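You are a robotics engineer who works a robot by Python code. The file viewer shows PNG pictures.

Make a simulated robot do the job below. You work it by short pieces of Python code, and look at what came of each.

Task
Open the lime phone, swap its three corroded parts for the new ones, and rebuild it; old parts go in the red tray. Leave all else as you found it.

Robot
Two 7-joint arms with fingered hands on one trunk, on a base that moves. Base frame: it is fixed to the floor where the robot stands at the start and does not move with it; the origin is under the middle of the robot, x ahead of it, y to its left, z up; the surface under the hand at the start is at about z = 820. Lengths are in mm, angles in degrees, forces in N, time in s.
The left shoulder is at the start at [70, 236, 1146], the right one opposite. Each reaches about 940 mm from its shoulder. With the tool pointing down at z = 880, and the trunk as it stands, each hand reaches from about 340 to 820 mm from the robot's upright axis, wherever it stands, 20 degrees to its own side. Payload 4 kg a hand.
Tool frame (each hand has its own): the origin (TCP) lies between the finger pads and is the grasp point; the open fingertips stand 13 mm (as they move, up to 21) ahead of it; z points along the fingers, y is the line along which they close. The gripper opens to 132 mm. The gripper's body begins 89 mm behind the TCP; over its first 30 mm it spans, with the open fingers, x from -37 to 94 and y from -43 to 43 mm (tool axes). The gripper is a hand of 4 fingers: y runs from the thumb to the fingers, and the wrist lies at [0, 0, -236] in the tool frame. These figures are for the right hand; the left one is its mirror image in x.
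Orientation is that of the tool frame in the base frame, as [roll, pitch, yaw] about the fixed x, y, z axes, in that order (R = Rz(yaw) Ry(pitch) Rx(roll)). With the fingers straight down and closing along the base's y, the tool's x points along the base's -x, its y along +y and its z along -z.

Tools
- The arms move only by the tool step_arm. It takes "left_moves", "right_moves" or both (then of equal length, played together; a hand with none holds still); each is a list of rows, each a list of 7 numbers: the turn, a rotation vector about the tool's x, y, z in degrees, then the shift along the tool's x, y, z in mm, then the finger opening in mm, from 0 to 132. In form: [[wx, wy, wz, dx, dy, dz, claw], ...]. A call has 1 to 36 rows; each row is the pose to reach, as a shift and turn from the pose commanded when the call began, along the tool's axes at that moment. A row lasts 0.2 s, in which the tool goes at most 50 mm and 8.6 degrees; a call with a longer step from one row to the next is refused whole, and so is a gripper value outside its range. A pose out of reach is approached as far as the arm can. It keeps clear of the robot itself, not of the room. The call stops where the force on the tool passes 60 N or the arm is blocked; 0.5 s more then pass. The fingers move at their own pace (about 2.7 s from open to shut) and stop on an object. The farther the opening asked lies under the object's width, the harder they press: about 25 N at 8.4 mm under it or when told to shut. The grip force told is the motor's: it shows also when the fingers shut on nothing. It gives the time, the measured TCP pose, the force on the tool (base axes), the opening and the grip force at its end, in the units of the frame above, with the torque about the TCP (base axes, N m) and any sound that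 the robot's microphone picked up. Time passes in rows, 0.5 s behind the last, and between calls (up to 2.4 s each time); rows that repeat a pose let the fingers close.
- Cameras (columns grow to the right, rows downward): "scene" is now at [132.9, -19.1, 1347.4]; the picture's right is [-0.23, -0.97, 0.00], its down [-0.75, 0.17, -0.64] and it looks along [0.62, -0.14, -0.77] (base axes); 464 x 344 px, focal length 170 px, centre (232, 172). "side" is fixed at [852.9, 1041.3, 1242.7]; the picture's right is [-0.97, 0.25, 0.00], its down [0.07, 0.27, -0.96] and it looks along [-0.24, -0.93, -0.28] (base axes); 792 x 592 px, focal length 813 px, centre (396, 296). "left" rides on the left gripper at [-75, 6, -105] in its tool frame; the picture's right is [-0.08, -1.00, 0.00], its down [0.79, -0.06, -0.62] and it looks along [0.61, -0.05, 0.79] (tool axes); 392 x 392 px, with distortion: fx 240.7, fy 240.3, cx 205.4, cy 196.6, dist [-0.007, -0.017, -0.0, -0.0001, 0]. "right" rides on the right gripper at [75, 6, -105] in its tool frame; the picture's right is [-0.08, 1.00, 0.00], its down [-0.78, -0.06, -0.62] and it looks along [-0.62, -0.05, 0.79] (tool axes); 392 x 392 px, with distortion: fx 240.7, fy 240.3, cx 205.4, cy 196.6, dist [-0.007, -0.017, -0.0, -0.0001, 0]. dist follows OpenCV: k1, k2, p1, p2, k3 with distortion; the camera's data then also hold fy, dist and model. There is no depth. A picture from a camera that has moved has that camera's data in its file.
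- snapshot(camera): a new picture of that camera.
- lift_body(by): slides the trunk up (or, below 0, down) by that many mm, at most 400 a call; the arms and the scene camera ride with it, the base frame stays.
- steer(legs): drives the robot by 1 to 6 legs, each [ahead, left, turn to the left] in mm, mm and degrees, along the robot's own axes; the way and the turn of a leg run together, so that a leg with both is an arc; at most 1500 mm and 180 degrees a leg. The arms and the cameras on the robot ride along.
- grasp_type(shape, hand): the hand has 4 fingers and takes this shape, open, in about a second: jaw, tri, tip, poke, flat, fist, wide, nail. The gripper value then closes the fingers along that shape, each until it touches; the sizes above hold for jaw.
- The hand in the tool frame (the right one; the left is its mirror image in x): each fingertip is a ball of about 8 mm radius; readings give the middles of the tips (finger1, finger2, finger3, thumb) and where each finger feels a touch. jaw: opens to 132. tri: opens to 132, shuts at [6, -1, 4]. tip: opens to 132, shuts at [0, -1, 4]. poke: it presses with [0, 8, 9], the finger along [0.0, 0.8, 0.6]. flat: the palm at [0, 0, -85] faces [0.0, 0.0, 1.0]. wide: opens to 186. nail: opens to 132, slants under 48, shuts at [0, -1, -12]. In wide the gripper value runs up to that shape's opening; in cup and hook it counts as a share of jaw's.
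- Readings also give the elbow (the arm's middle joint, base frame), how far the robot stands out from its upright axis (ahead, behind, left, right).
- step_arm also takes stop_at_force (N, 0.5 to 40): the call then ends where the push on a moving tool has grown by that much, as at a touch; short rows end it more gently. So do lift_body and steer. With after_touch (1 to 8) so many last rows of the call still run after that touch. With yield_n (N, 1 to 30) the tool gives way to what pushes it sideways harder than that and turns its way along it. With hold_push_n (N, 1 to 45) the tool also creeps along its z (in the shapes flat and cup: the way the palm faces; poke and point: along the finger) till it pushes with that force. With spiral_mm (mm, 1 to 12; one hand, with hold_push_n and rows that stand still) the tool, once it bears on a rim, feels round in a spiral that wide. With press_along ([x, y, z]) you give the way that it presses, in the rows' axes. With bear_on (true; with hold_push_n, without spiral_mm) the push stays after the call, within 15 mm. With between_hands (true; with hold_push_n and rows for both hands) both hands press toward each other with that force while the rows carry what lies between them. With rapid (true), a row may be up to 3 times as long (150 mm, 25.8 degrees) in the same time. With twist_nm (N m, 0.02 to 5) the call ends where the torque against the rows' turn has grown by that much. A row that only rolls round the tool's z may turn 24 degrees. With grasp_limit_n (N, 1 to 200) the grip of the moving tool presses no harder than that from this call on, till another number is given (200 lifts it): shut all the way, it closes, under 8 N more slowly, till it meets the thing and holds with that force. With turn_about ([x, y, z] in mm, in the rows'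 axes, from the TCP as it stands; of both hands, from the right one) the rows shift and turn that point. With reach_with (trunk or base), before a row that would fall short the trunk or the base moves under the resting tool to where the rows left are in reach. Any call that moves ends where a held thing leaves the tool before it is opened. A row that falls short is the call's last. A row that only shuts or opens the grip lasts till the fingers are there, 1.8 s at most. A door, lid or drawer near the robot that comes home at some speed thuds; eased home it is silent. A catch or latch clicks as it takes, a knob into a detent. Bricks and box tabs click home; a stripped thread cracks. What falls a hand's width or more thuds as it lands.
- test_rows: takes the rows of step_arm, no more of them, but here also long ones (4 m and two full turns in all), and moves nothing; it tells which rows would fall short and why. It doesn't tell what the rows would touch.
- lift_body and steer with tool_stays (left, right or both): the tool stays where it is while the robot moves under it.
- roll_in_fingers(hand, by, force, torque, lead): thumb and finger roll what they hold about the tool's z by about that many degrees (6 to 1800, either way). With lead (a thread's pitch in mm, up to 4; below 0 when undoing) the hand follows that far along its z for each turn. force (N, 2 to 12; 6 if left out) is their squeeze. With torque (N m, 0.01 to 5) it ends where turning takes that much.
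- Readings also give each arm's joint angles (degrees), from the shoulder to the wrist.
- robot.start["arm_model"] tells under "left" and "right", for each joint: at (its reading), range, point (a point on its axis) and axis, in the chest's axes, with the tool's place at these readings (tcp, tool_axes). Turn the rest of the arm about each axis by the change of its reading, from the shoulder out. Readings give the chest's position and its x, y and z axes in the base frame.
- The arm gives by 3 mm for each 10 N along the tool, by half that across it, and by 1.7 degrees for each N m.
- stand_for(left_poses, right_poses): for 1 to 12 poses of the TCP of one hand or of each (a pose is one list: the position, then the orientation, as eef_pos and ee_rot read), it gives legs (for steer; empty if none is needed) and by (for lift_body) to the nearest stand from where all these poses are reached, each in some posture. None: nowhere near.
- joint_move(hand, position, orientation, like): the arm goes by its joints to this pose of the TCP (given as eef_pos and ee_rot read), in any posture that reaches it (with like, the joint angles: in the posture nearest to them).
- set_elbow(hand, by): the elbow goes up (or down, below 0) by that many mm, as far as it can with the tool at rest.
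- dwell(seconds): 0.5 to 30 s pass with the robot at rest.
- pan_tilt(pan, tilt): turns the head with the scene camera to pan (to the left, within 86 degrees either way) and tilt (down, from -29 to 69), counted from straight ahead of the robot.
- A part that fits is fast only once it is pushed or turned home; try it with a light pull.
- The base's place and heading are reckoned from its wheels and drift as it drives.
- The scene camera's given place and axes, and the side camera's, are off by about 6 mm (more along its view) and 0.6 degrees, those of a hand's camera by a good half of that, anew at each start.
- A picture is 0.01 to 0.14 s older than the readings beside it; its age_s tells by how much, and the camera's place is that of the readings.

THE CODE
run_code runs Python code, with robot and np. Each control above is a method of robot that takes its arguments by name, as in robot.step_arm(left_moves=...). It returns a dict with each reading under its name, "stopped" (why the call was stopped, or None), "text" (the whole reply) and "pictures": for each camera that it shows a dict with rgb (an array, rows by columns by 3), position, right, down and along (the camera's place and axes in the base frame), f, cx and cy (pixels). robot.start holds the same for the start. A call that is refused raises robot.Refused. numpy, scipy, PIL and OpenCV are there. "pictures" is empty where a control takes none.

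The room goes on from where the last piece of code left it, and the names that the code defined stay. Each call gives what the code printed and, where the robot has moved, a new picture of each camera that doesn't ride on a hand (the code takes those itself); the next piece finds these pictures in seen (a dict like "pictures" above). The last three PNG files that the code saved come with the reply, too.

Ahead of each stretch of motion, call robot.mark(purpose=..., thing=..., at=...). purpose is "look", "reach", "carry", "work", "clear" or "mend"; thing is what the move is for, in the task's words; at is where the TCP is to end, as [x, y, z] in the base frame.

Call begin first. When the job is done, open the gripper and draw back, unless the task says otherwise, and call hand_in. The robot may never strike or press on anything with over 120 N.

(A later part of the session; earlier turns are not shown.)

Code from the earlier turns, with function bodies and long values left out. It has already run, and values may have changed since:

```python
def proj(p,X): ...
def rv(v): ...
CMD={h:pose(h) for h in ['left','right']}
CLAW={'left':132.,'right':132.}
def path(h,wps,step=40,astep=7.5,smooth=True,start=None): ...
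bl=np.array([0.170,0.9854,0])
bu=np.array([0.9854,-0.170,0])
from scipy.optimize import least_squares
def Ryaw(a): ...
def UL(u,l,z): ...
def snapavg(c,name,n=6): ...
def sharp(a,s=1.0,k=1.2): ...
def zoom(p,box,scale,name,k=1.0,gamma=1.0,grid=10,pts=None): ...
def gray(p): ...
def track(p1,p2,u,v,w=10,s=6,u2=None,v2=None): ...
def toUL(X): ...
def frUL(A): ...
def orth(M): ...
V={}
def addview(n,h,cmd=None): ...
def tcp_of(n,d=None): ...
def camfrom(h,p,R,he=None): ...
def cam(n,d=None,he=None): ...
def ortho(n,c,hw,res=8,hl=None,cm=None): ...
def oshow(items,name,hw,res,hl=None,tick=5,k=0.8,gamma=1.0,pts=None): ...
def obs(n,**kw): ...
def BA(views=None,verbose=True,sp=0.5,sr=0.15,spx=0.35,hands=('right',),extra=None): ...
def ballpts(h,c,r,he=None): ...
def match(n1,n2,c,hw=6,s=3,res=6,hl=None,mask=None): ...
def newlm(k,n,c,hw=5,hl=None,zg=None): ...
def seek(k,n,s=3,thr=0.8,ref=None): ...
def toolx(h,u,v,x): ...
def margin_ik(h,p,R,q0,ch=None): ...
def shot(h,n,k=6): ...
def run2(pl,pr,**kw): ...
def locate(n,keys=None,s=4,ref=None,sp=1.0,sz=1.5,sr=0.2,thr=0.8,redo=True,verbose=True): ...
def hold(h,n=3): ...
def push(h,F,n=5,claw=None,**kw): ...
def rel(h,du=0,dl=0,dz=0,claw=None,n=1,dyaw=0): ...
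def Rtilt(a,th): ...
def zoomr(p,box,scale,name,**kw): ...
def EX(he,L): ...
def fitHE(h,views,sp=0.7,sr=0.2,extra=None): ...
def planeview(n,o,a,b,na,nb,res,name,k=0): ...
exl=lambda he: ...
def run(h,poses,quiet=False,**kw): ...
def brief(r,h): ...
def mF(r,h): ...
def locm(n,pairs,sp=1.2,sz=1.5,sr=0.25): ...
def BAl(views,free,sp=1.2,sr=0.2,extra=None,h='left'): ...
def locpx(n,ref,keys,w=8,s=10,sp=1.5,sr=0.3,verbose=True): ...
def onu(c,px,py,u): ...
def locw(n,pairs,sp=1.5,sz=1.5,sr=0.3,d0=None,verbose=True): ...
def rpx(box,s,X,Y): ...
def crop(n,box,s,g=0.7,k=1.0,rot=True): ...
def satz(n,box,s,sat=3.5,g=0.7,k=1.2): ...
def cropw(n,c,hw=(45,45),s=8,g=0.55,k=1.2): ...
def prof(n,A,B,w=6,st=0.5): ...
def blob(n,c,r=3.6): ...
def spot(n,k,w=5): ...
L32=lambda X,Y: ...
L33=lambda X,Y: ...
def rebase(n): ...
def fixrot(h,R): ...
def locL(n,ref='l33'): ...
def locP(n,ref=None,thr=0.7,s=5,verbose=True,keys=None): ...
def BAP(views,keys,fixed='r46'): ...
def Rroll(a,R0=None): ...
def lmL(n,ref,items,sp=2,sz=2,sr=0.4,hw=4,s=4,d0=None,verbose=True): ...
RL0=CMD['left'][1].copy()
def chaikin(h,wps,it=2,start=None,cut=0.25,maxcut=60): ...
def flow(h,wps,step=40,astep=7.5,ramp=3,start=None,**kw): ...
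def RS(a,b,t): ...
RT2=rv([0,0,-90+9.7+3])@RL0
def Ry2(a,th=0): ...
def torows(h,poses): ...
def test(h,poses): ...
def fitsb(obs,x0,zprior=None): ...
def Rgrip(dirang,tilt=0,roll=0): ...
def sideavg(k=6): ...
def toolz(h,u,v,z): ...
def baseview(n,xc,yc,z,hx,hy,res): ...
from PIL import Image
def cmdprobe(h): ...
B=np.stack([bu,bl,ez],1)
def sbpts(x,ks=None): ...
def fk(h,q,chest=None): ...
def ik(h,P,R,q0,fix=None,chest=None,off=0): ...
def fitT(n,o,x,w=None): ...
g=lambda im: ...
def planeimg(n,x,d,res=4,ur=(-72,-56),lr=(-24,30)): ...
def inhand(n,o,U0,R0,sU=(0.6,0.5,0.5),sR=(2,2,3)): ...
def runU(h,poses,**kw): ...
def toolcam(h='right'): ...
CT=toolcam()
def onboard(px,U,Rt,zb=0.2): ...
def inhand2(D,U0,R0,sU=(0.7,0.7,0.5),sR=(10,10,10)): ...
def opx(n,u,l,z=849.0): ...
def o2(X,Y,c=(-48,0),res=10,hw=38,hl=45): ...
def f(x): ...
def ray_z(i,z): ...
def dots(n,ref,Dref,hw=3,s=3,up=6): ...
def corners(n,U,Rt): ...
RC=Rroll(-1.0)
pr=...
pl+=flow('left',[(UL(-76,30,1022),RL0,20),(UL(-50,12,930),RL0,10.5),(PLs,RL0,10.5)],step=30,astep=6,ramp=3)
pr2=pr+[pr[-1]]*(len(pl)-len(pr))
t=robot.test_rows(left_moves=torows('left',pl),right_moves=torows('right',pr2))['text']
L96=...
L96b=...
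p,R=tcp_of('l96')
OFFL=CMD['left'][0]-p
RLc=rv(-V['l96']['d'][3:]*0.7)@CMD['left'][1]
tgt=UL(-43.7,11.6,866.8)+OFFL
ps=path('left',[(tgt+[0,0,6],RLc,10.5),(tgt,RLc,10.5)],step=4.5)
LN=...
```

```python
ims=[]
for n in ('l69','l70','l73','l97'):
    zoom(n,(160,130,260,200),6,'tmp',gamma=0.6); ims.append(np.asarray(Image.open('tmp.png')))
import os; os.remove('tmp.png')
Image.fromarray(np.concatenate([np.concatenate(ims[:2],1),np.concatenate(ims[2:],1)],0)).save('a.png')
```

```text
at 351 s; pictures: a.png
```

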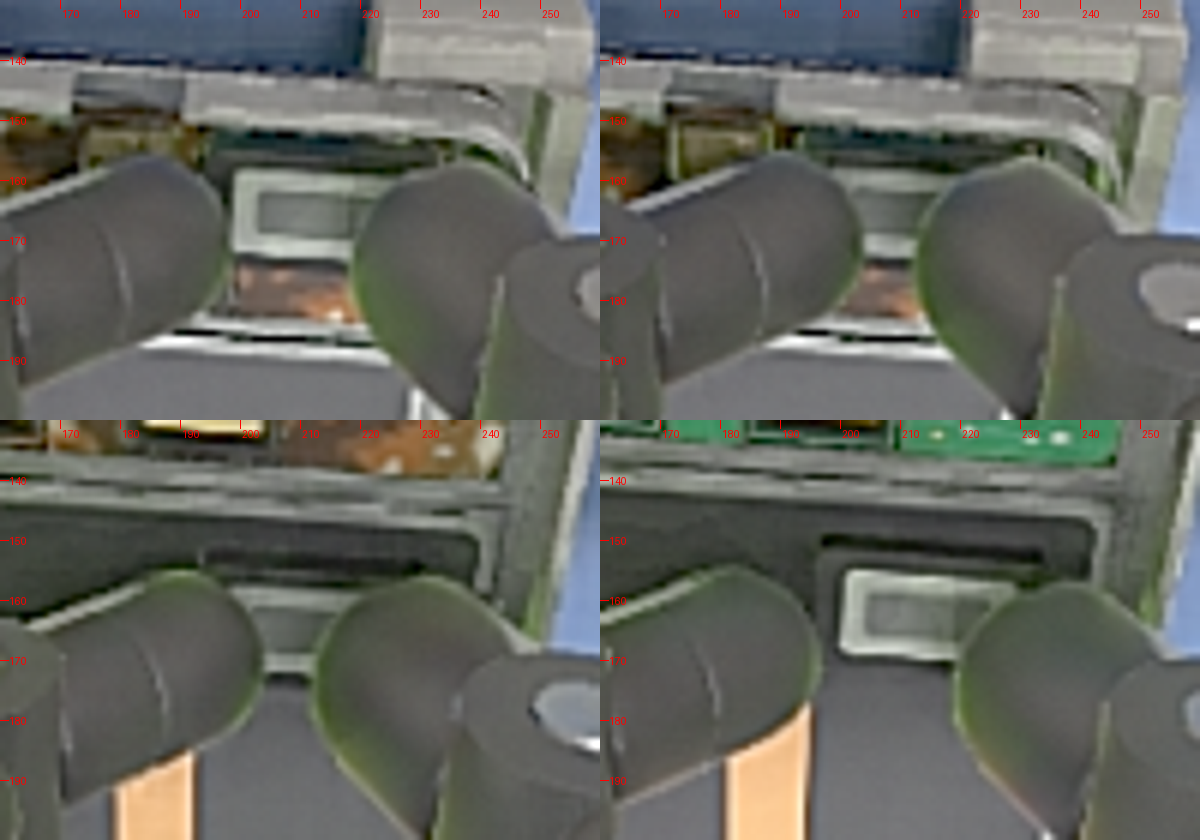

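```python
p,R=CMD['left']; q=p-1.0*bu+1.5*bl+[0,0,-1.9]
r=run('left',[(p-1.0*bu+1.5*bl+[0,0,-0.4],R,10.5),(q,R,10.5),(q,R,10.5),(q,R,10.5),(q,R,0),(q,R,0),(q,R,0)],grasp_limit_n=7)
shot('left','l98'); zoom('l98',(160,130,260,200),8,'a',gamma=0.6)
lmL('l98','l96',LN,sp=2,sz=2,sr=0.4)
```

```text
left t 353.8 stop None UL [-46.9  11.2 865.1] cmd [-48.5  10.9 864.7] rot [179.4, -0.6, -9.2] F [-0.6, 0.4, 0.6] w 4.5 g 7.7
    left_mean force: [0.0, -0.27, 0.63] | left_touch: [-, [-0.4, 7.8, 14.6], -, [0.6, -14.0, 14.0]] | right_mean force: [-0.24, -0.04, -0.03]
l98 UL [-44.38  11.51 865.06] cmd [-48.53  10.92 864.71] drot [-0.69 -0.32  0.15] res [0.1 0.1 0.2 0.1 0.5 0.1 0.2 0.1 0.3 0.2 0.1]
at 354 s; pictures: scene, side, a.png
```

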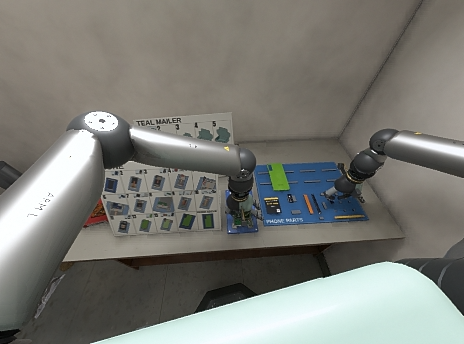

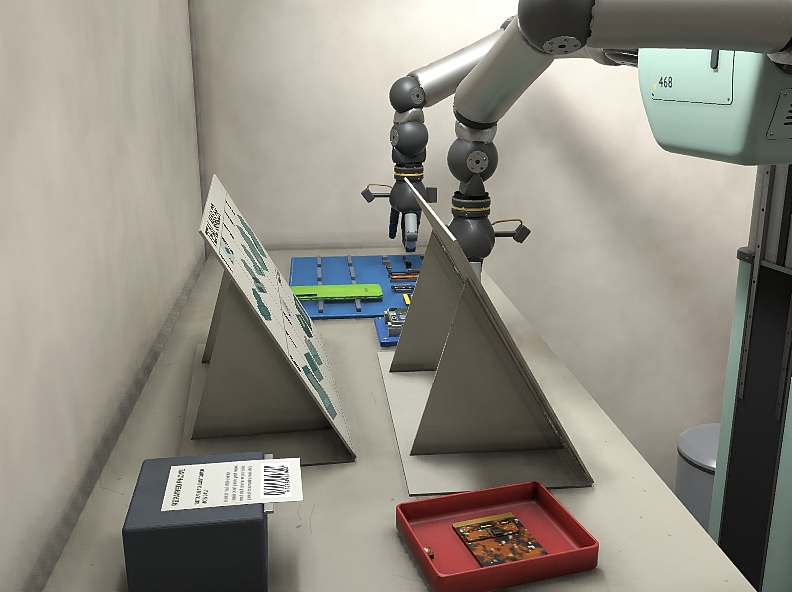

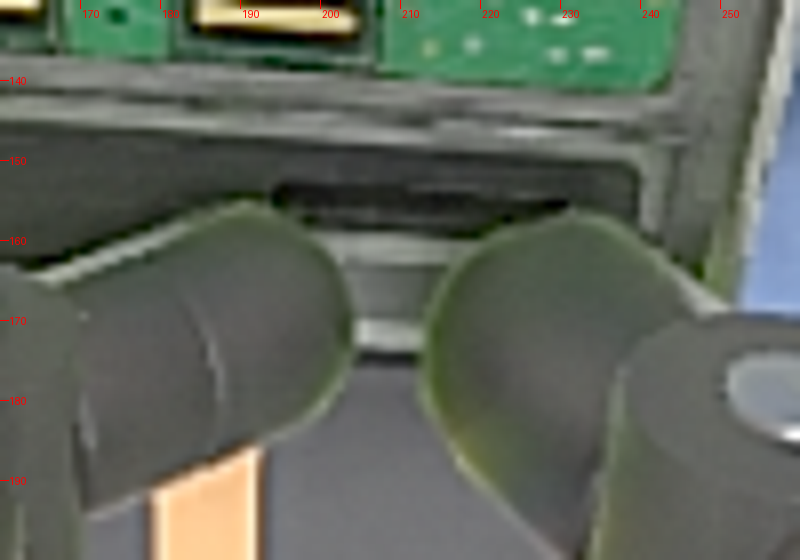

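```python
p,R=CMD['left']; OFFL=p-tcp_of('l98')[0]
PSK=UL(-73.9,14.1,866.1)
robot.mark(purpose='carry',thing='speaker',at=[float(x) for x in PSK])
tg=PSK+OFFL
ps=flow('left',[(p+[0,0,11],R,0),(tg+[0,0,10],R,0),(tg+[0,0,3.5],R,0)],step=7,ramp=2)
r=run('left',ps)
shot('left','l99'); zoom('l99',(130,120,270,220),8,'a',gamma=0.6)
LN2=[(-64.0,-29.8,851.8),(-81,-34,853.6),(-81,34,853.6),(89.26,53.75,831.83),(90.1,-51.39,831.83),(-86,30,848.3),(-86,-30,848.3),(-96.29,52.08,831.83),(-95.57,-53.15,831.82),(-82.5,-1.3,853),(-77.5,-15.5,849.9),(-33,-0.4,848.7),(26,3,850.9),(26,-14,850.9)]
lmL('l99','l96',LN2,sp=2,sz=2,sr=0.4,d0=V['l98']['d'])
lmL('l99','l68',LN2,sp=2,sz=2,sr=0.4,d0=V['l98']['d'])
```

```text
left t 355.8 stop None UL [-76.5  13.5 869.7] cmd [-78.   13.5 869.2] rot [179.4, -0.6, -9.2] F [-0.1, 0.5, -0.4] w 4.5 g 7.1
    left_touch: [-, [-0.2, 8.3, 13.6], -, [0.3, -14.3, 13.9]]
l99 UL [-73.82  14.12 868.85] cmd [-78.04  13.51 869.25] drot [-0.51 -0.53  0.21] res [0.8 0.5 0.3 3.3 3.9 0.6 0.1 0.8 0.7 0.5]
l99 UL [-73.61  13.57 869.32] cmd [-78.04  13.51 869.25] drot [ 0.18 -0.57  0.31] res [0.6 0.5 0.5 0.3 0.8 0.6 0.5 0.5 2.2 0.4 2.4]
at 356 s; pictures: scene, side, a.png
```

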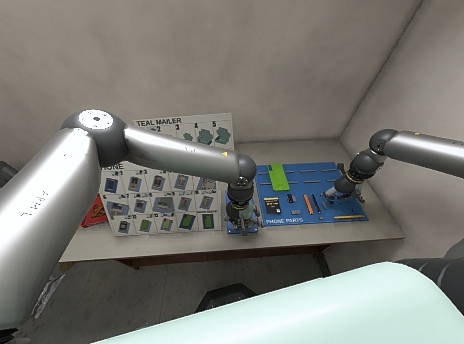

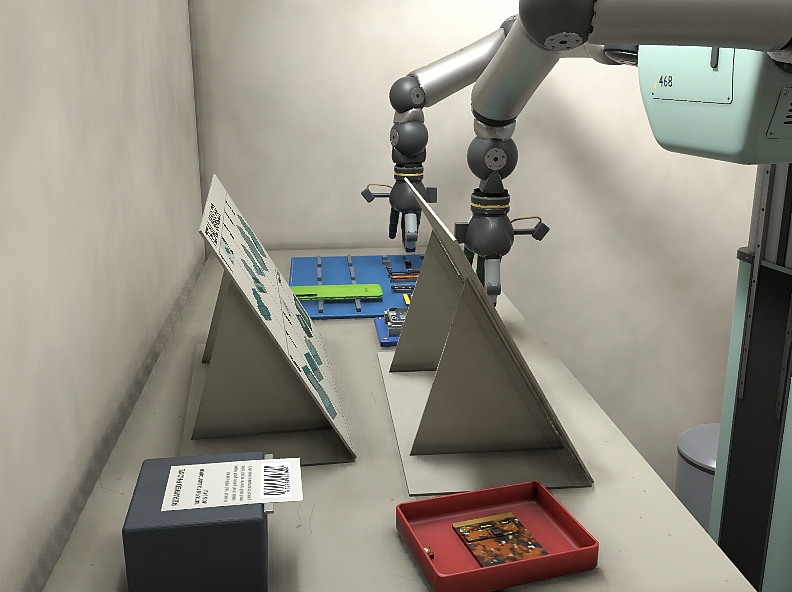

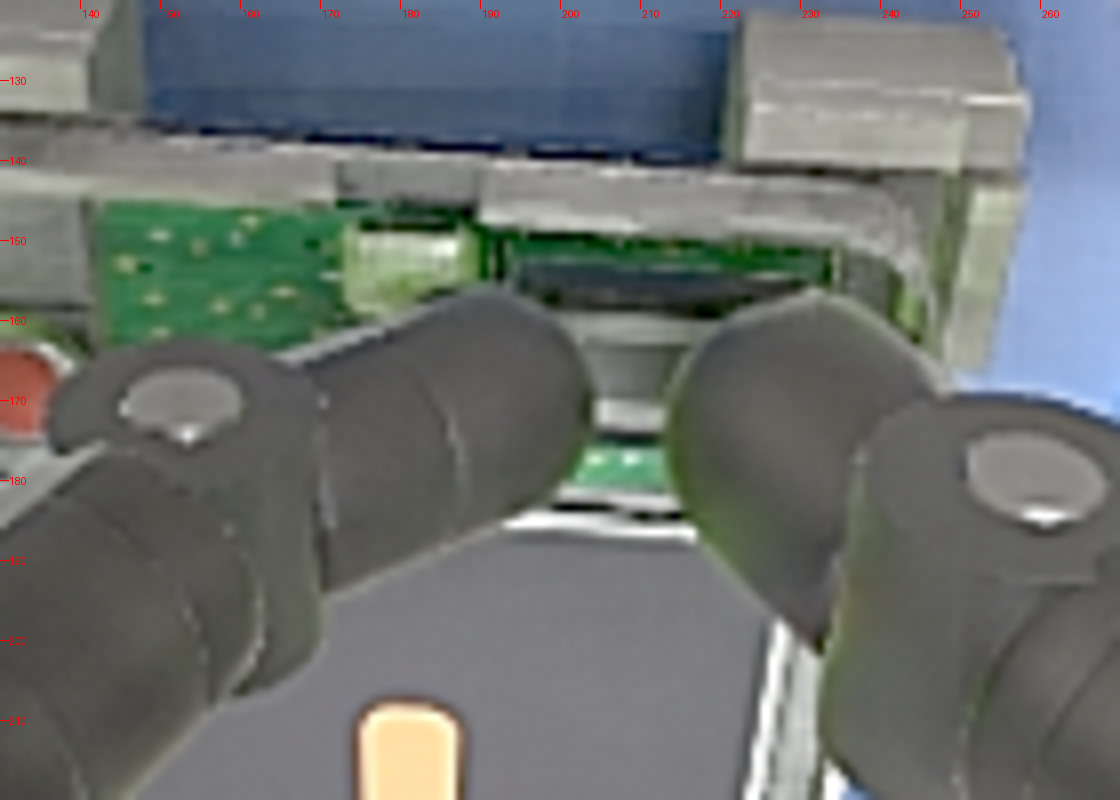

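```python
LN3=[(-81,-34,853.6),(-81,34,853.6),(-86,22,848.3),(-86,-23,848.3),(-86,39,848.3),(-96.29,52.08,831.83),(-95.57,-53.15,831.82),(-82.5,4,854),(-82.5,-6.5,854),(89.26,53.75,831.83),(90.1,-51.39,831.83),(26,3,850.9),(26,-14,850.9),(39.06,25.71,852.48),(-70,-24,850)]
lmL('l70','l68',LN3,sp=2,sz=2,sr=0.5,d0=V['l70']['d'].copy())
lmL('l99','l70',LN3,sp=2,sz=2,sr=0.5,d0=V['l99']['d'].copy())
for n in ('l70','l99'):
    col=V[n]['rgb'][150:185,206:210].mean((1,2)); print(n,col.round(0))
oshow([('l70',(-73,14,853.4)),('l99',(-73,14,856.4))],'a',14,14,hl=20,gamma=0.6)
```

```text
l70 UL [-73.97  14.18 867.55] cmd [-73.79  14.2  864.  ] drot [ 0.72 -0.07  0.39] res [0.3 0.1 0.6 0.7 0.1 0.1 0.2 1.  0.5 0.5 0.2 1.5]
l99 UL [-73.71  13.6  869.57] cmd [-78.04  13.51 869.25] drot [ 0.38 -0.66  0.51] res [0.4 0.5 0.4 0.4 0.4 0.4 0.2 3.8 3.7 0.  0.5]
l70 [117.  67.  26.  18.  18.  23.  29.  23.  58.  93.  91.  78.  53.  52.  53.  53.  54.  56.  57.  84.  99. 107.  86.  35.  34.  58.  60.  54.  56.  64.  66.
  59.  50.  93. 119.]
l99 [ 30.  23.  26.  28.  21.  21.  24.  28.  26.  69.  98.  95.  84.  57.  58.  59.  62.  65.  66.  69. 106. 122. 125.  86.  38.  43. 100. 123.  95.  92.  95.
 116. 147.  94.  87.]
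at 356 s; pictures: a.png
```

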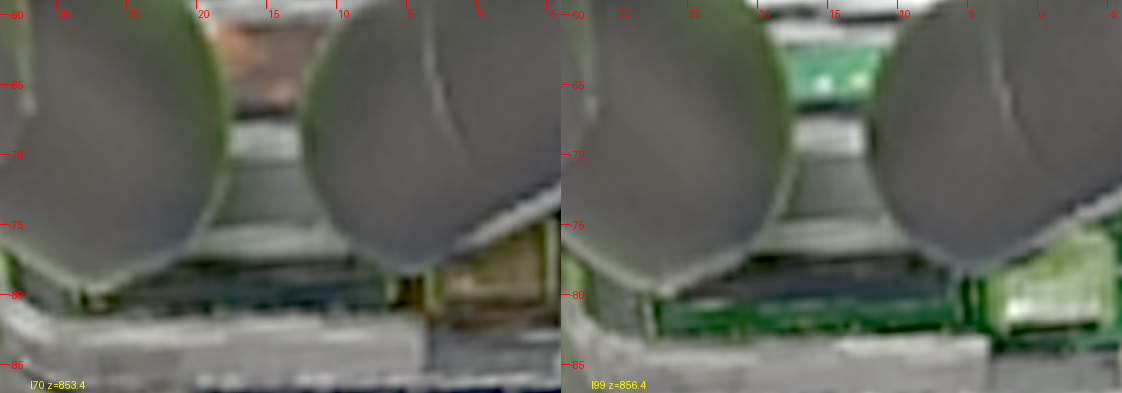

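```python
p,R=CMD['left']; robot.mark(purpose='work',thing='speaker',at=[float(x) for x in PSK])
b=p+0.55*bl-0.15*bu
zs=[0.6,1.4,2.2,2.9,3.5,4.1,4.6,4.6,4.6]
r=run('left',[(b-[0,0,z],R,0) for z in zs])
shot('left','l100'); zoom('l100',(130,120,270,220),8,'a',gamma=0.6)
lmL('l100','l70',LN3,sp=2,sz=2,sr=0.5,d0=V['l99']['d'].copy())
```

```text
left t 357.7 stop None UL [-76.8  13.8 867. ] cmd [-78.2  14.1 864.6] rot [179.2, -0.6, -9.3] F [-1.3, -0.1, 4.6] w 4.9 g 6.8
    left_mean force: [-1.28, -0.27, 4.89] | left_touch: [-, [-0.2, 7.7, 13.7], -, [-0.1, -14.0, 14.0]] | right_mean force: [-0.26, -0.36, -0.06] | heard: snap
l100 UL [-74.33  13.87 867.26] cmd [-78.19  14.06 864.65] drot [ 0.62 -0.51  0.53] res [0.3 0.2 0.  0.2 0.3 0.3 0.1 2.7 3.7 0.2 0.6]
at 358 s; pictures: scene, side, a.png
```

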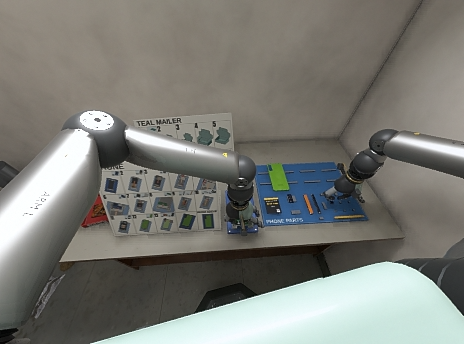

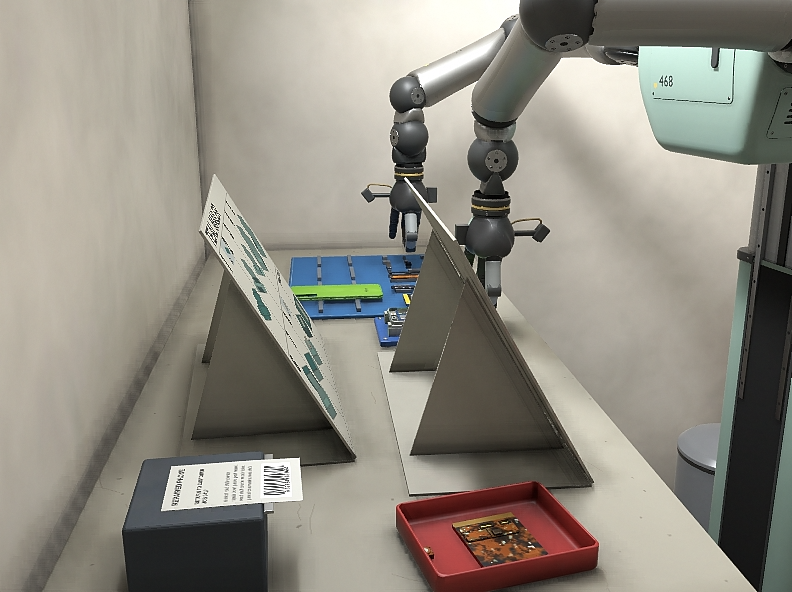

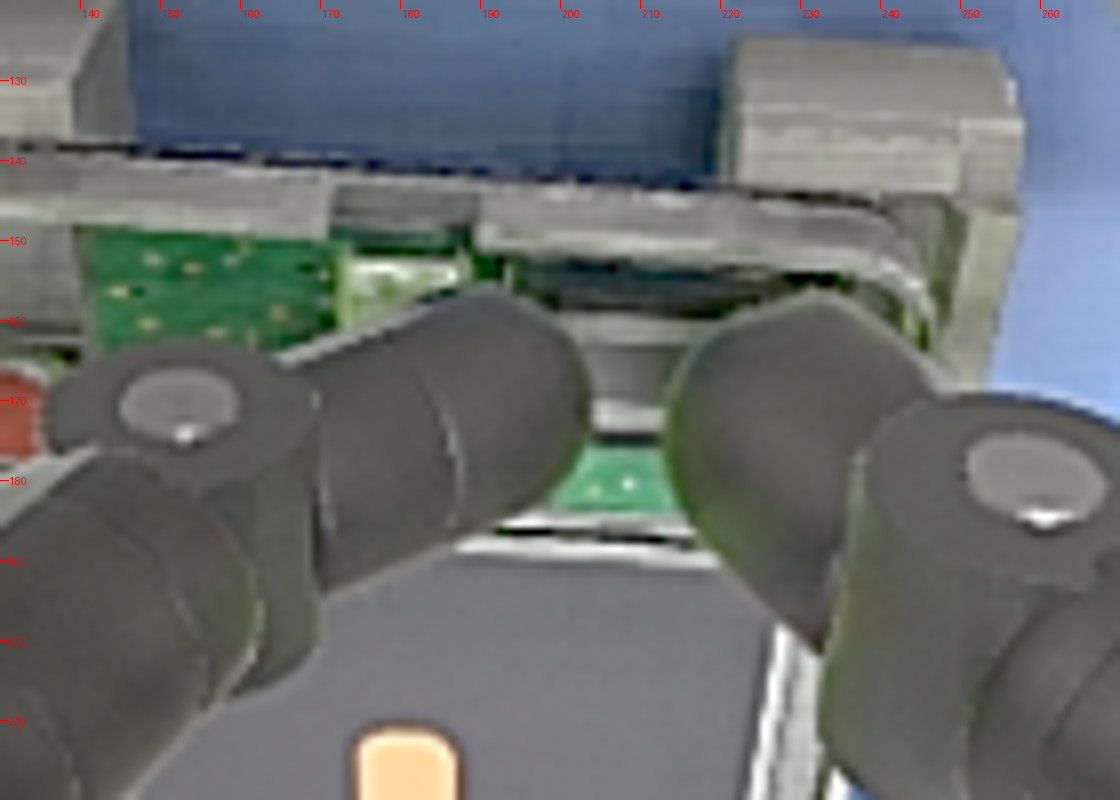

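```python
p,R=CMD['left']; q=p-0.3*bu+[0,0,2.9]
r=run('left',[(p+(q-p)*t,R,0) for t in (.4,.8,1,1,1,1)])
shot('left','l101'); lmL('l101','l100',LN3,sp=2,sz=2,sr=0.5,d0=V['l100']['d']-np.r_[q-p,0,0,0])
```

```text
left t 359.0 stop None UL [-76.3  13.3 868.3] cmd [-78.5  14.1 867.5] rot [179.2, -0.5, -9.4] F [-0.2, -0.1, -1.2] w 4.9 g 6.5
    left_mean force: [-0.72, -0.14, -0.6] | left_touch: [-, [-0.1, 7.8, 14.9], -, [0.2, -14.6, 14.5]] | right_mean force: [-0.17, -0.03, 0.12]
l101 UL [-74.58  13.97 868.25] cmd [-78.49  14.06 867.55] drot [ 0.83 -0.68  0.53] res [0.1 0.3 0.3 0.2 0.6 0.5 0.7 0.5 0.4 0.1 0.2 0.1 0.1 0.2 0.5]
at 359 s; pictures: scene, side
```

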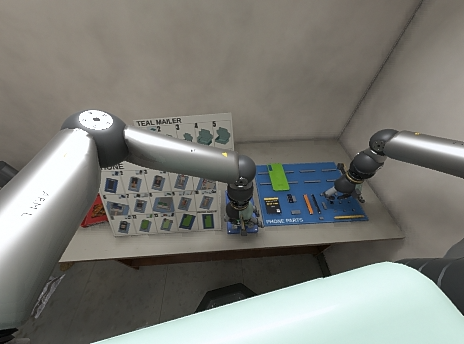

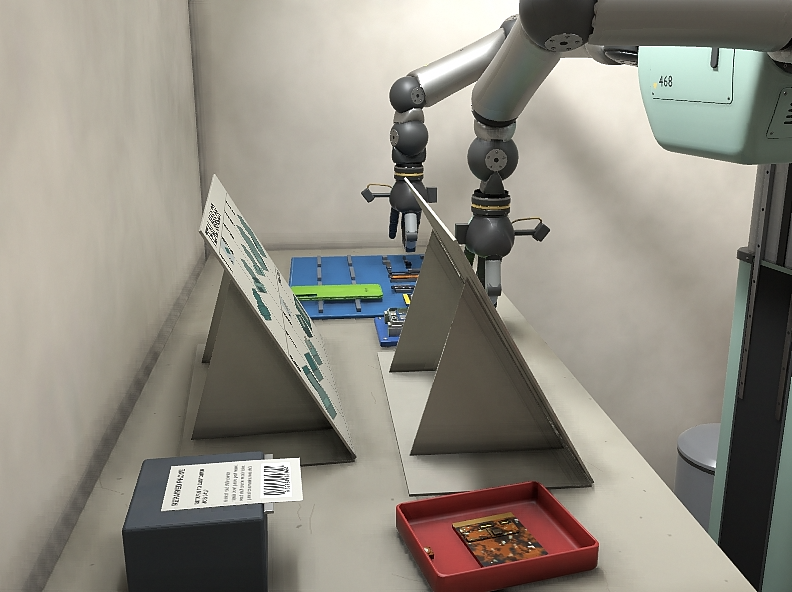

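```python
def onzU(n,px,z):
    s=least_squares(lambda x:proj(cam(n),UL(x[0],x[1],z))[0]-px,toUL(tcp_of(n)[0])[:2]); return s.x
cs=[onzU('r107',np.array([110+a/6,90+b/6]),840) for a,b in [(468,367),(604,358),(609,477),(478,487)]]
print(np.round(cs,2),np.mean(cs,0)); CN=np.mean(cs,0)
yawc=np.degrees(np.mean([np.arctan2(-(cs[0]-cs[1])[0],(cs[0]-cs[1])[1]),np.arctan2(-(cs[3]-cs[2])[0],(cs[3]-cs[2])[1]),np.arctan2((cs[0]-cs[3])[1],(cs[0]-cs[3])[0]),np.arctan2((cs[1]-cs[2])[1],(cs[1]-cs[2])[0])])); print('yaw',yawc)
robot.mark(purpose='reach',thing='new camera',at=[float(x) for x in UL(CN[0],CN[1]-0.9,835)])
p,R=CMD['left']
pl=[(p,R,9),(p+[0,0,3],R,10),(p+[0,0,10],R,11)]; CLAW['left']=11
pl+=flow('left',[(UL(-78,14,940),R,12),(UL(-82,30,1030),R,12),(UL(-82,250,1035),RS(RL0,RT2,0.42),12)],step=40,astep=7,ramp=2,start=(pl[-1][0],R))
RCg=rv([0,0,np.clip(yawc-0.3,-3,3)])@RC
pr=flow('right',[(UL(CN[0],CN[1]-0.9,843),RCg,2)],step=3,ramp=2)
pr=pr+[pr[-1]]*(len(pl)-len(pr)); print(len(pl),len(pr))
t=robot.test_rows(left_moves=torows('left',pl),right_moves=torows('right',pr))['text']; print(t[:100])
if t.startswith('every row'):
    r=run2(pl,pr,grasp_limit_n=7)
    shot('right','r108'); zoom('r108',(160,150,240,220),12,'a',gamma=0.7)
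```

```text
[[  10.6  -396.98]
 [  10.46 -409.57]
 [  -2.35 -409.22]
 [  -2.4  -396.36]] [   4.08 -403.03]
yaw -1.1867797958436288
14 14
every row is in reach
left fingertips at the last pose, as now bent (base frame): [[352.0, 75.0, 103
left t 362.3 stop None UL [ -81.8  248.9 1038.5] cmd [ -82.  250. 1035.] rot [179.0, -0.7, -42.0] F [0.2, 0.0, -0.5] w 12.1 g 0.0
right t 362.3 stop None UL [   4.3 -404.2  843.2] cmd [   4.1 -403.9  843. ] rot [179.2, -0.3, -10.6] F [0.7, 0.5, 0.0] w 0.1 g 6.8
at 362 s; pictures: scene, side, a.png
```

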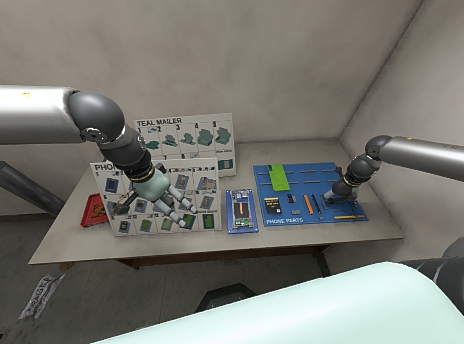

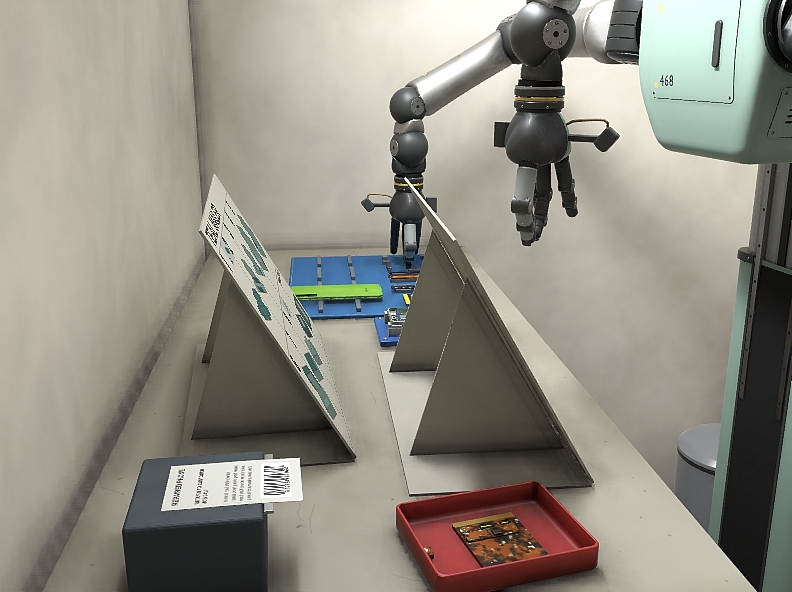

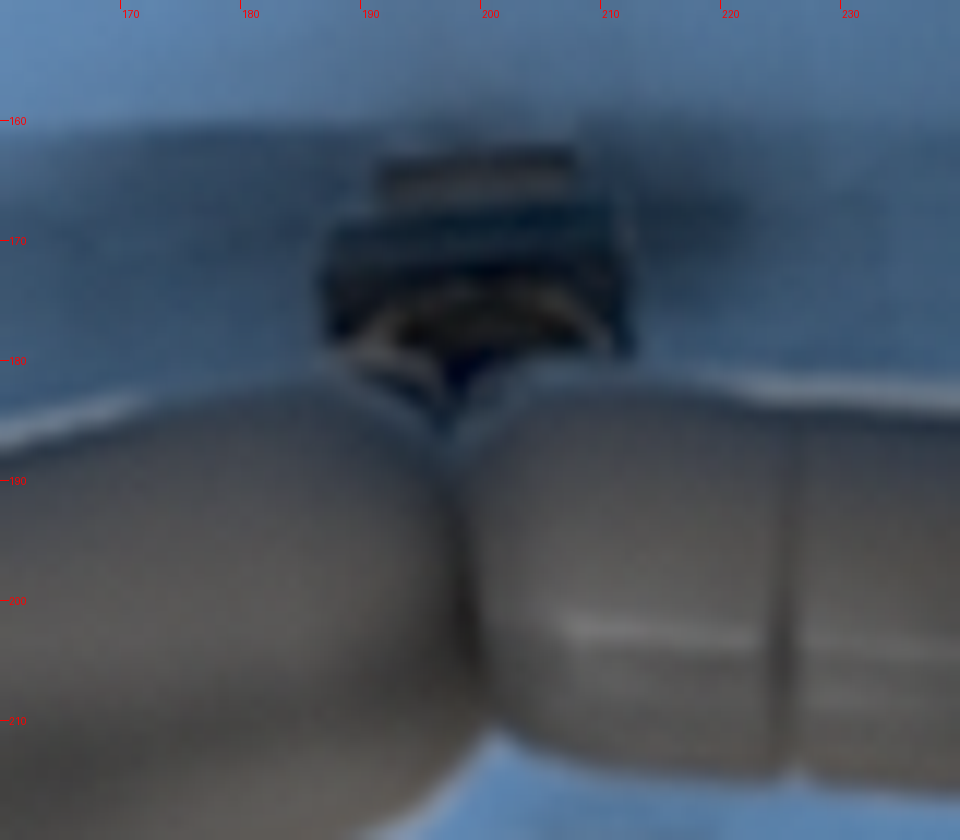

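```python
p,R=CMD['right']; PT0=p.copy()
rows=[(p-[0,0,z],R,0) for z in (1.5,2.6,3.2,3.7,4.2,4.7,5.2,5.7,6.2,6.7,7.2,7.7)]
r=run('right',rows,stop_at_force=1.3,grasp_limit_n=2)
print(r['text'])
shot('right','r109'); zoom('r109',(160,150,240,220),12,'a',gamma=0.7)
```

```text
STOPPED; command reset to reading
right t 364.0 stop stopped in row 6 (right hand): the force on the tool changed by as much as was asked; the commanded pose now lies on the row's line, as far along as the tool got UL [   3.9 -402.6  836.8] cmd [   3.9 -402.6  836.8] rot [179.2, -0.3, -10.6] F [0.5, -0.3, 1.4] w 0.1 g 2.4
    stopped in row 6 (right hand): the force on the tool changed by as much as was asked; the commanded pose now lies on the row's line, as far along as the tool got
t: 364.0
left_eef_pos: [426.7, 123.8, 1038.3]
left_ee_rot: [179.0, -0.7, -41.9]
left_contact_force: [0.0, 0.9, 0.0]
left_moment: [0.01, -0.01, -0.03]
left_width: 12.1
left_gripper_force: 0.0
left_shape: tip
left_fingertips: [[-23.3, 100.4, -10.1], [0.2, 13.9, 4.5], [23.1, 102.9, -11.7], [0.1, -15.5, 3.3]]
left_joint angles: [117.5, 32.7, -111.6, 124.5, -70.7, 15.4, 48.4]
left_elbow: [345.5, 399.7, 1424.5]
right_eef_pos: [400.4, -532.9, 836.8]
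right_ee_rot: [179.2, -0.3, -10.6]
right_contact_force: [0.5, -0.3, 1.4]
right_moment: [0.01, 0.05, -0.03]
right_width: 0.1
right_gripper_force: 2.4
right_shape: nail
right_fingertips: [[22.9, 95.9, -6.3], [-0.3, 5.0, -10.8], [-22.4, 96.7, -5.3], [0.8, -9.0, -12.1]]
right_joint angles: [98.0, 80.8, -125.9, 97.6, -62.0, -3.3, -153.6]
right_elbow: [153.2, -575.9, 1284.5]
right joints allow a turn about the tool's z of: [320.0, -20.0]
trunk travel left (down, up): [-773.0, 167.0]
robot x, y, heading: [-0.9, -0.1, -0.1]
stands out: [500.0, 288.0, 472.0, 645.0]
chest position: [3.6, -1.9, 1293.1]
chest axes: [[1.0, 0.0, -0.0028], [0.0, 1.0, 0.0012], [0.0028, -0.0012, 1.0]]
head pan, tilt: [-13.0, 50.2]
stopped in row 6 (right hand): the force on the tool changed by as much as was asked; the commanded pose now lies on the row's line, as far along as the tool got
at 364 s; pictures: scene, side, a.png
```

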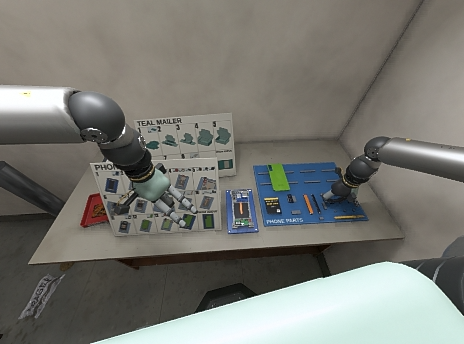

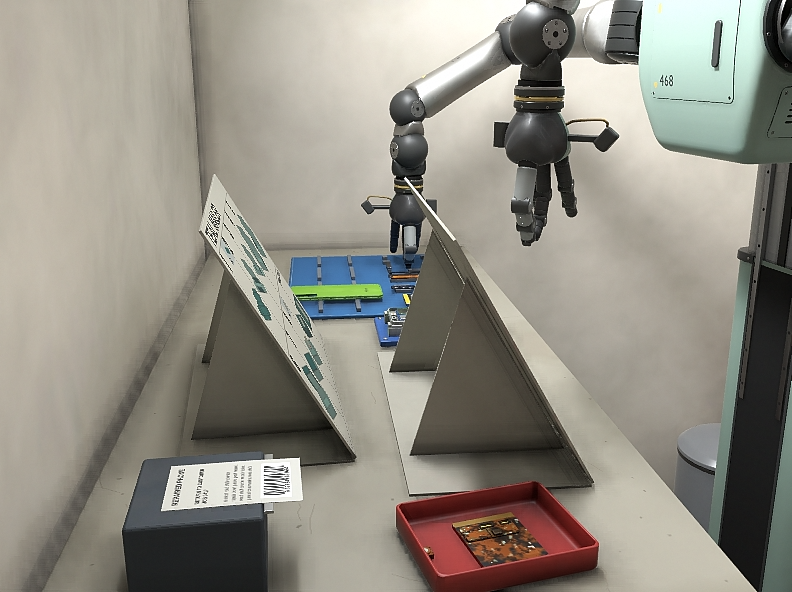

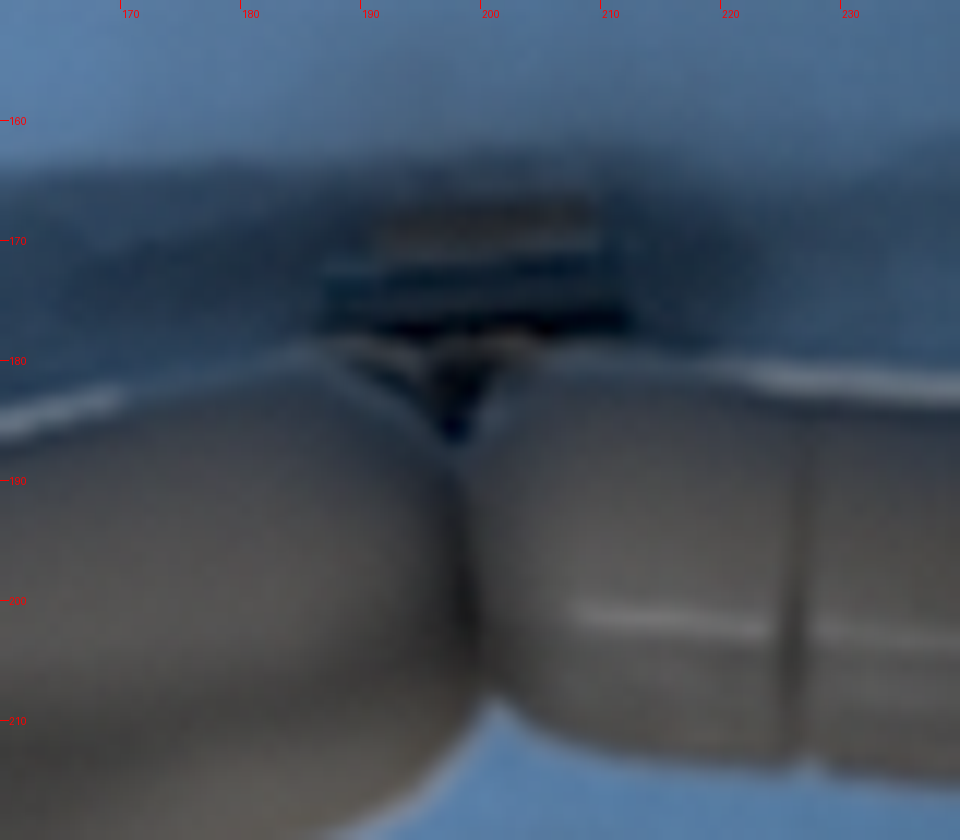

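```python
p_,R_,al=cmdprobe('right'); print('cmd now',toUL(p_),'before',toUL(PT0))
CMD['right']=(np.r_[PT0[:2],p_[2]],RCg); V['r109']['cmd']=(CMD['right'][0].copy(),RCg.copy())
ML=[(-28,-409,835),(-26,-409,835),(17,-443,835),(11,-443,835),(17,-366,835),(50,-385,838),(48,-372,838),(48,-404,838),(-45,-440,833),(-45,-380,833)]
oshow([('r107',(10,-404,835)),('r109',(10,-404,835))],'a',65,4,hl=70,gamma=0.7,tick=10)
for z in (-2,-1,0):
    pts=np.array([[6.65,-7.5,z],[6.65,5.8,z],[6.65,-0.9,z+5],[5.5,-4,-3.1],[5.5,2.5,-3.1]]); print(z,proj(CT,pts).round(1).tolist())
print(V['r109']['rgb'][160:186,197:201].mean((1,2)).round(0)); print(V['r108']['rgb'][160:186,197:201].mean((1,2)).round(0)); print(V['r107']['rgb'][140:172,197:201].mean((1,2)).round(0))
```

```text
cmd now [   4.03 -404.06  838.18] before [   4.08 -403.9   843.  ]
-2 [[184.6, 175.4], [212.4, 173.5], [198.7, 168.9], [192.1, 178.2], [205.7, 177.2]]
-1 [[184.8, 174.2], [212.4, 172.4], [198.7, 167.9], [192.1, 178.2], [205.7, 177.2]]
0 [[184.9, 173.1], [212.4, 171.3], [198.8, 166.8], [192.1, 178.2], [205.7, 177.2]]
[65. 59. 51. 42. 36. 32. 27. 21. 20. 21. 22. 22. 16. 14. 15. 14.  8.  7. 14. 14.  9.  7.  8. 12. 17. 17.]
[47. 40. 33. 26. 25. 27. 26. 20. 15. 15. 16. 13.  8.  9. 12. 10.  9. 10.  9.  7.  9. 13. 18. 22. 26. 31.]
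[69. 65. 62. 51. 36. 28. 26. 20. 15. 20. 35. 46. 41. 29. 29. 35. 37. 37. 38. 43. 49. 53. 51. 47. 46. 48. 49. 47. 45. 46. 52. 61.]
at 364 s; pictures: scene, side, a.png
```

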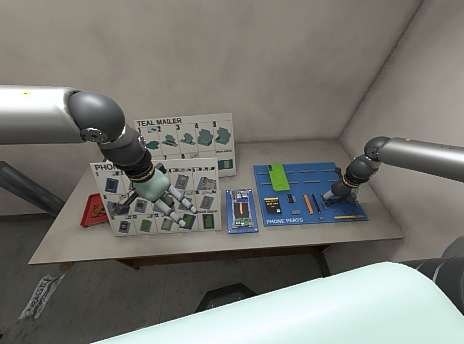

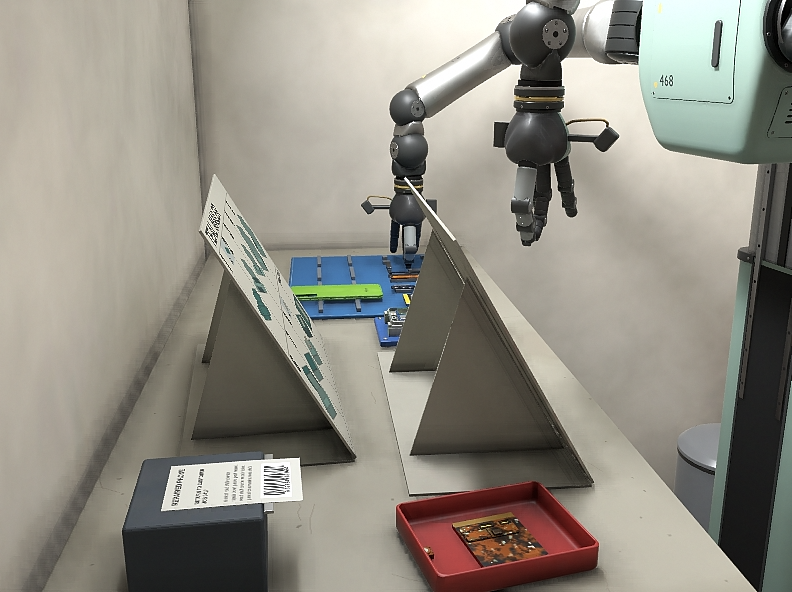

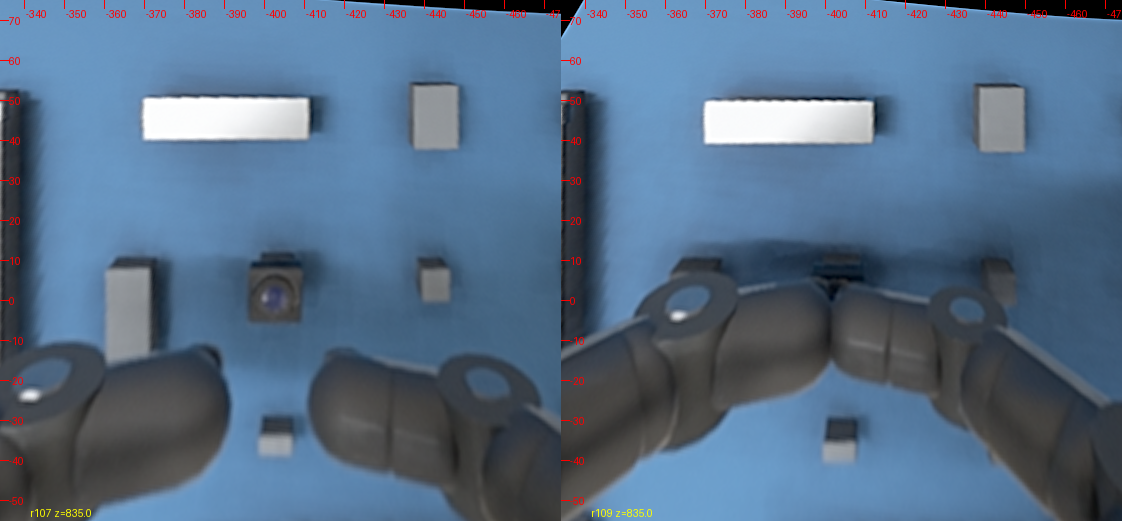

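```python
ML=[(51,-370,835.5),(40,-370,835.5),(51,-411,835.5),(40,-411,835.5),(54,-437,835),(38,-448,835),(38,-437,835),(54,-448,835),(8.5,-443,835),(-36.5,-403,835),(8,-366,835)]
V['r107']['d']=np.zeros(6)
for n in ('r108','r109'): lmL(n,'r107',ML,sp=2,sz=2,sr=0.3,hw=3.5)
for zt in (839,840,841,842):
    cs=np.array([onzU('r107',np.array([110+a/6,90+b/6]),zt) for a,b in [(468,365),(604,356),(609,477),(478,487)]]); p,R=tcp_of('r109')
    c=R.T@(UL(*cs.mean(0),zt)-p); print(zt,cs.mean(0).round(2),'in tool r109',c.round(2), proj(cam('r109'),UL(*cs[:2].mean(0),zt)).round(1))
```

```text
r108 UL [   4.39 -403.44  841.34] cmd [   4.08 -403.9   843.  ] drot [ 0.01  0.11 -0.12] res [0.2 0.4 0.4 0.1 0.1 0.2 0.4 0.2 0.2 0.4 1.3]
r109 UL [   4.42 -403.08  837.06] cmd [   4.08 -403.9   838.18] drot [-0.09  0.25 -0.06] res [0.3 0.5 0.3 0.3 0.4 0.2 0.2 0.2 1.2 0.6 3.8]
839 [   3.62 -402.98] in tool r109 [-0.81 -0.08 -1.94] [[200.5 175.8]]
840 [   4.18 -403.04] in tool r109 [-0.26 -0.01 -2.94] [[200.5 176. ]]
841 [   4.74 -403.1 ] in tool r109 [ 0.3   0.06 -3.94] [[200.5 176.3]]
842 [   5.3  -403.16] in tool r109 [ 0.85  0.13 -4.95] [[200.5 176.5]]
at 364 s; pictures: none, as the robot has not moved
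```

```python
oshow([('r107',(5,-470,830))],'b',50,5,hl=60,gamma=0.7,tick=10)
p,R=CMD['right']; sh=R@np.array([-0.7,0.6,0])
rows=[(p+[0,0,1.0],R,4),(p+sh+[0,0,1.0],R,11),(p+sh+[0,0,0.5],R,11),(p+sh-[0,0,1.0],R,11),(p+sh-[0,0,2.4],R,11),(p+sh-[0,0,2.4],R,11)]
r=run('right',rows,grasp_limit_n=4)
shot('right','r110'); zoom('r110',(160,150,240,220),12,'a',gamma=0.7)
lmL('r110','r107',ML,sp=2,sz=2,sr=0.3,hw=3.5)
p,R=tcp_of('r110'); print('body top centre in tool',R.T@(UL(3.65,-402.98,839.06)-p))
```

```text
right t 365.8 stop None UL [   4.1 -403.7  835.3] cmd [   3.4 -404.5  835.8] rot [179.2, -0.3, -10.6] F [-0.8, 0.1, -1.0] w 10.5 g 0.1
r110 UL [   4.32 -404.27  834.71] cmd [   3.37 -404.48  835.79] drot [ 0.    0.19 -0.05] res [0.2 0.5 0.4 0.2 0.4 0.4 0.3 0.1 1.7 0.5 3.8]
body top centre in tool [-0.71 -1.23 -4.37]
at 366 s; pictures: scene, side, b.png, a.png
```

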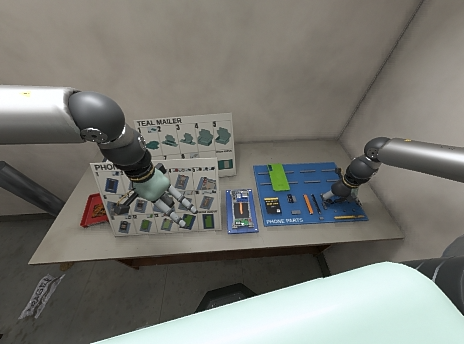

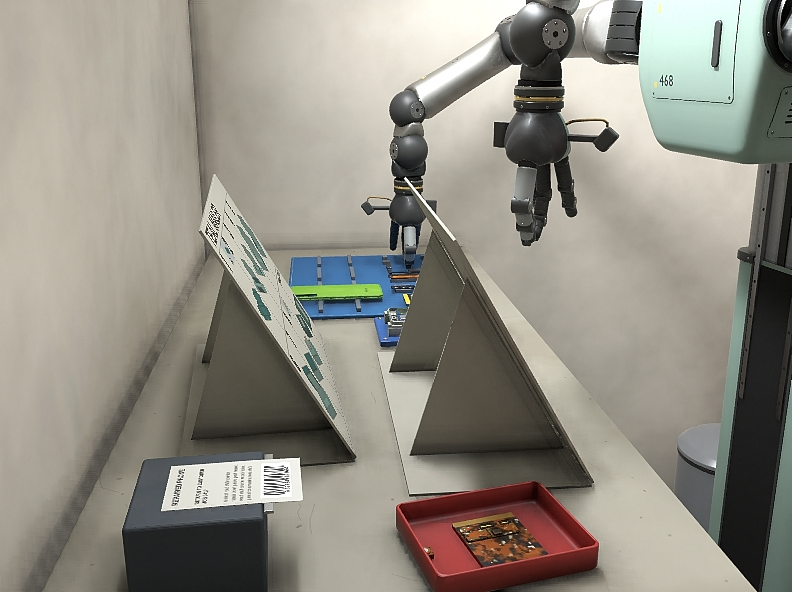

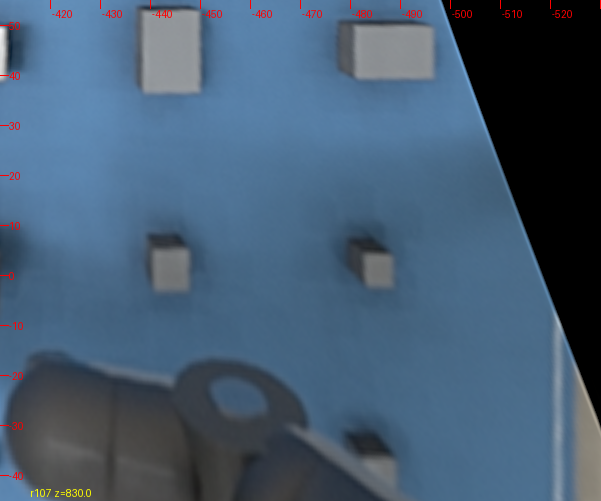

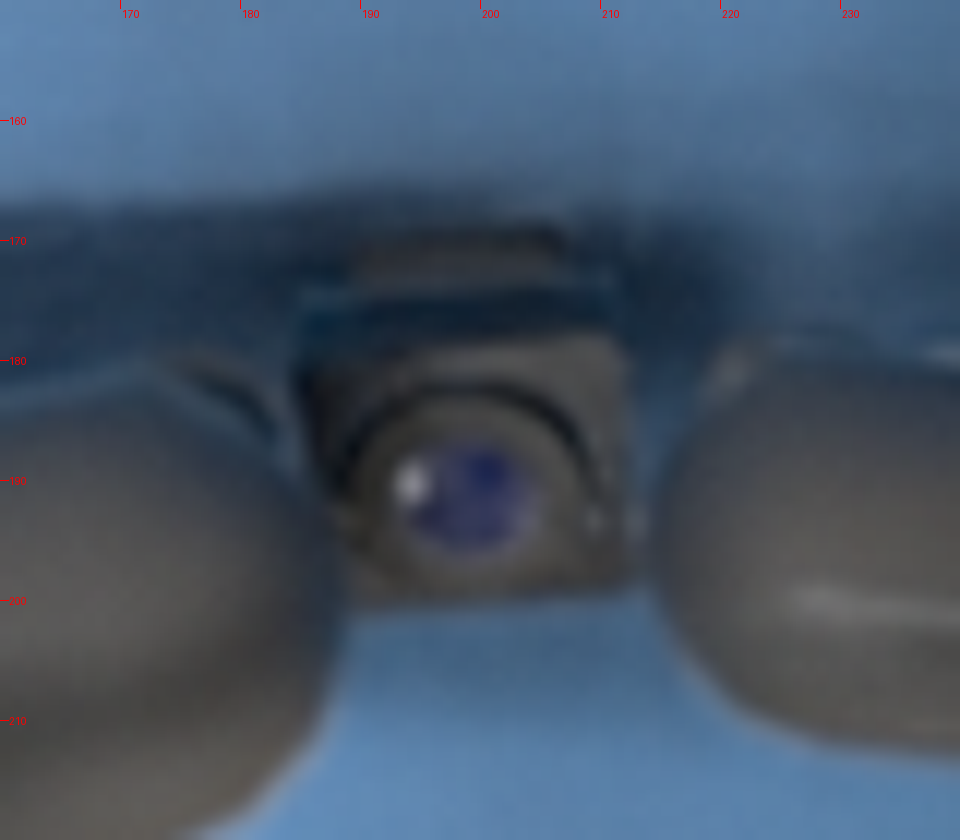

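```python
p,R=CMD['right']; q=p-[0,0,0.7]-0.3*bu
r=run('right',[(q,R,11),(q,R,11),(q,R,0),(q,R,0),(q,R,0)],grasp_limit_n=4)
print(r['right_fingertips'])
shot('right','r111'); zoom('r111',(160,150,240,220),12,'a',gamma=0.7)
lmL('r111','r110',ML,sp=2,sz=2,sr=0.3,hw=3.5)
p,R=tcp_of('r111'); print('body top centre in tool',R.T@(UL(3.65,-402.98,839.06)-p))
```

```text
right t 367.8 stop None UL [   3.7 -405.1  835.8] cmd [   3.1 -404.5  835.1] rot [179.2, -0.3, -10.6] F [0.6, 0.0, 0.0] w 6.7 g 3.9
    left_mean force: [0.0, -0.05, 0.09] | right_mean force: [-0.08, 0.0, 0.87] | right_touch: [-, [0.7, 6.0, -4.7], -, [0.1, -7.1, -3.0]]
[[22.9, 89.6, -2.0], [0.6, 11.1, -10.5], [-22.9, 93.5, -4.2], [-0.3, -12.8, -11.9]]
r111 UL [   3.32 -404.58  834.4 ] cmd [   3.07 -404.48  835.09] drot [ 0.09  0.21 -0.13] res [0.1 0.3 0.1 0.1 0.1 0.3 0.2 0.  0.3 0.4 0.5]
body top centre in tool [ 0.28 -1.56 -4.69]
at 368 s; pictures: scene, side, a.png
```

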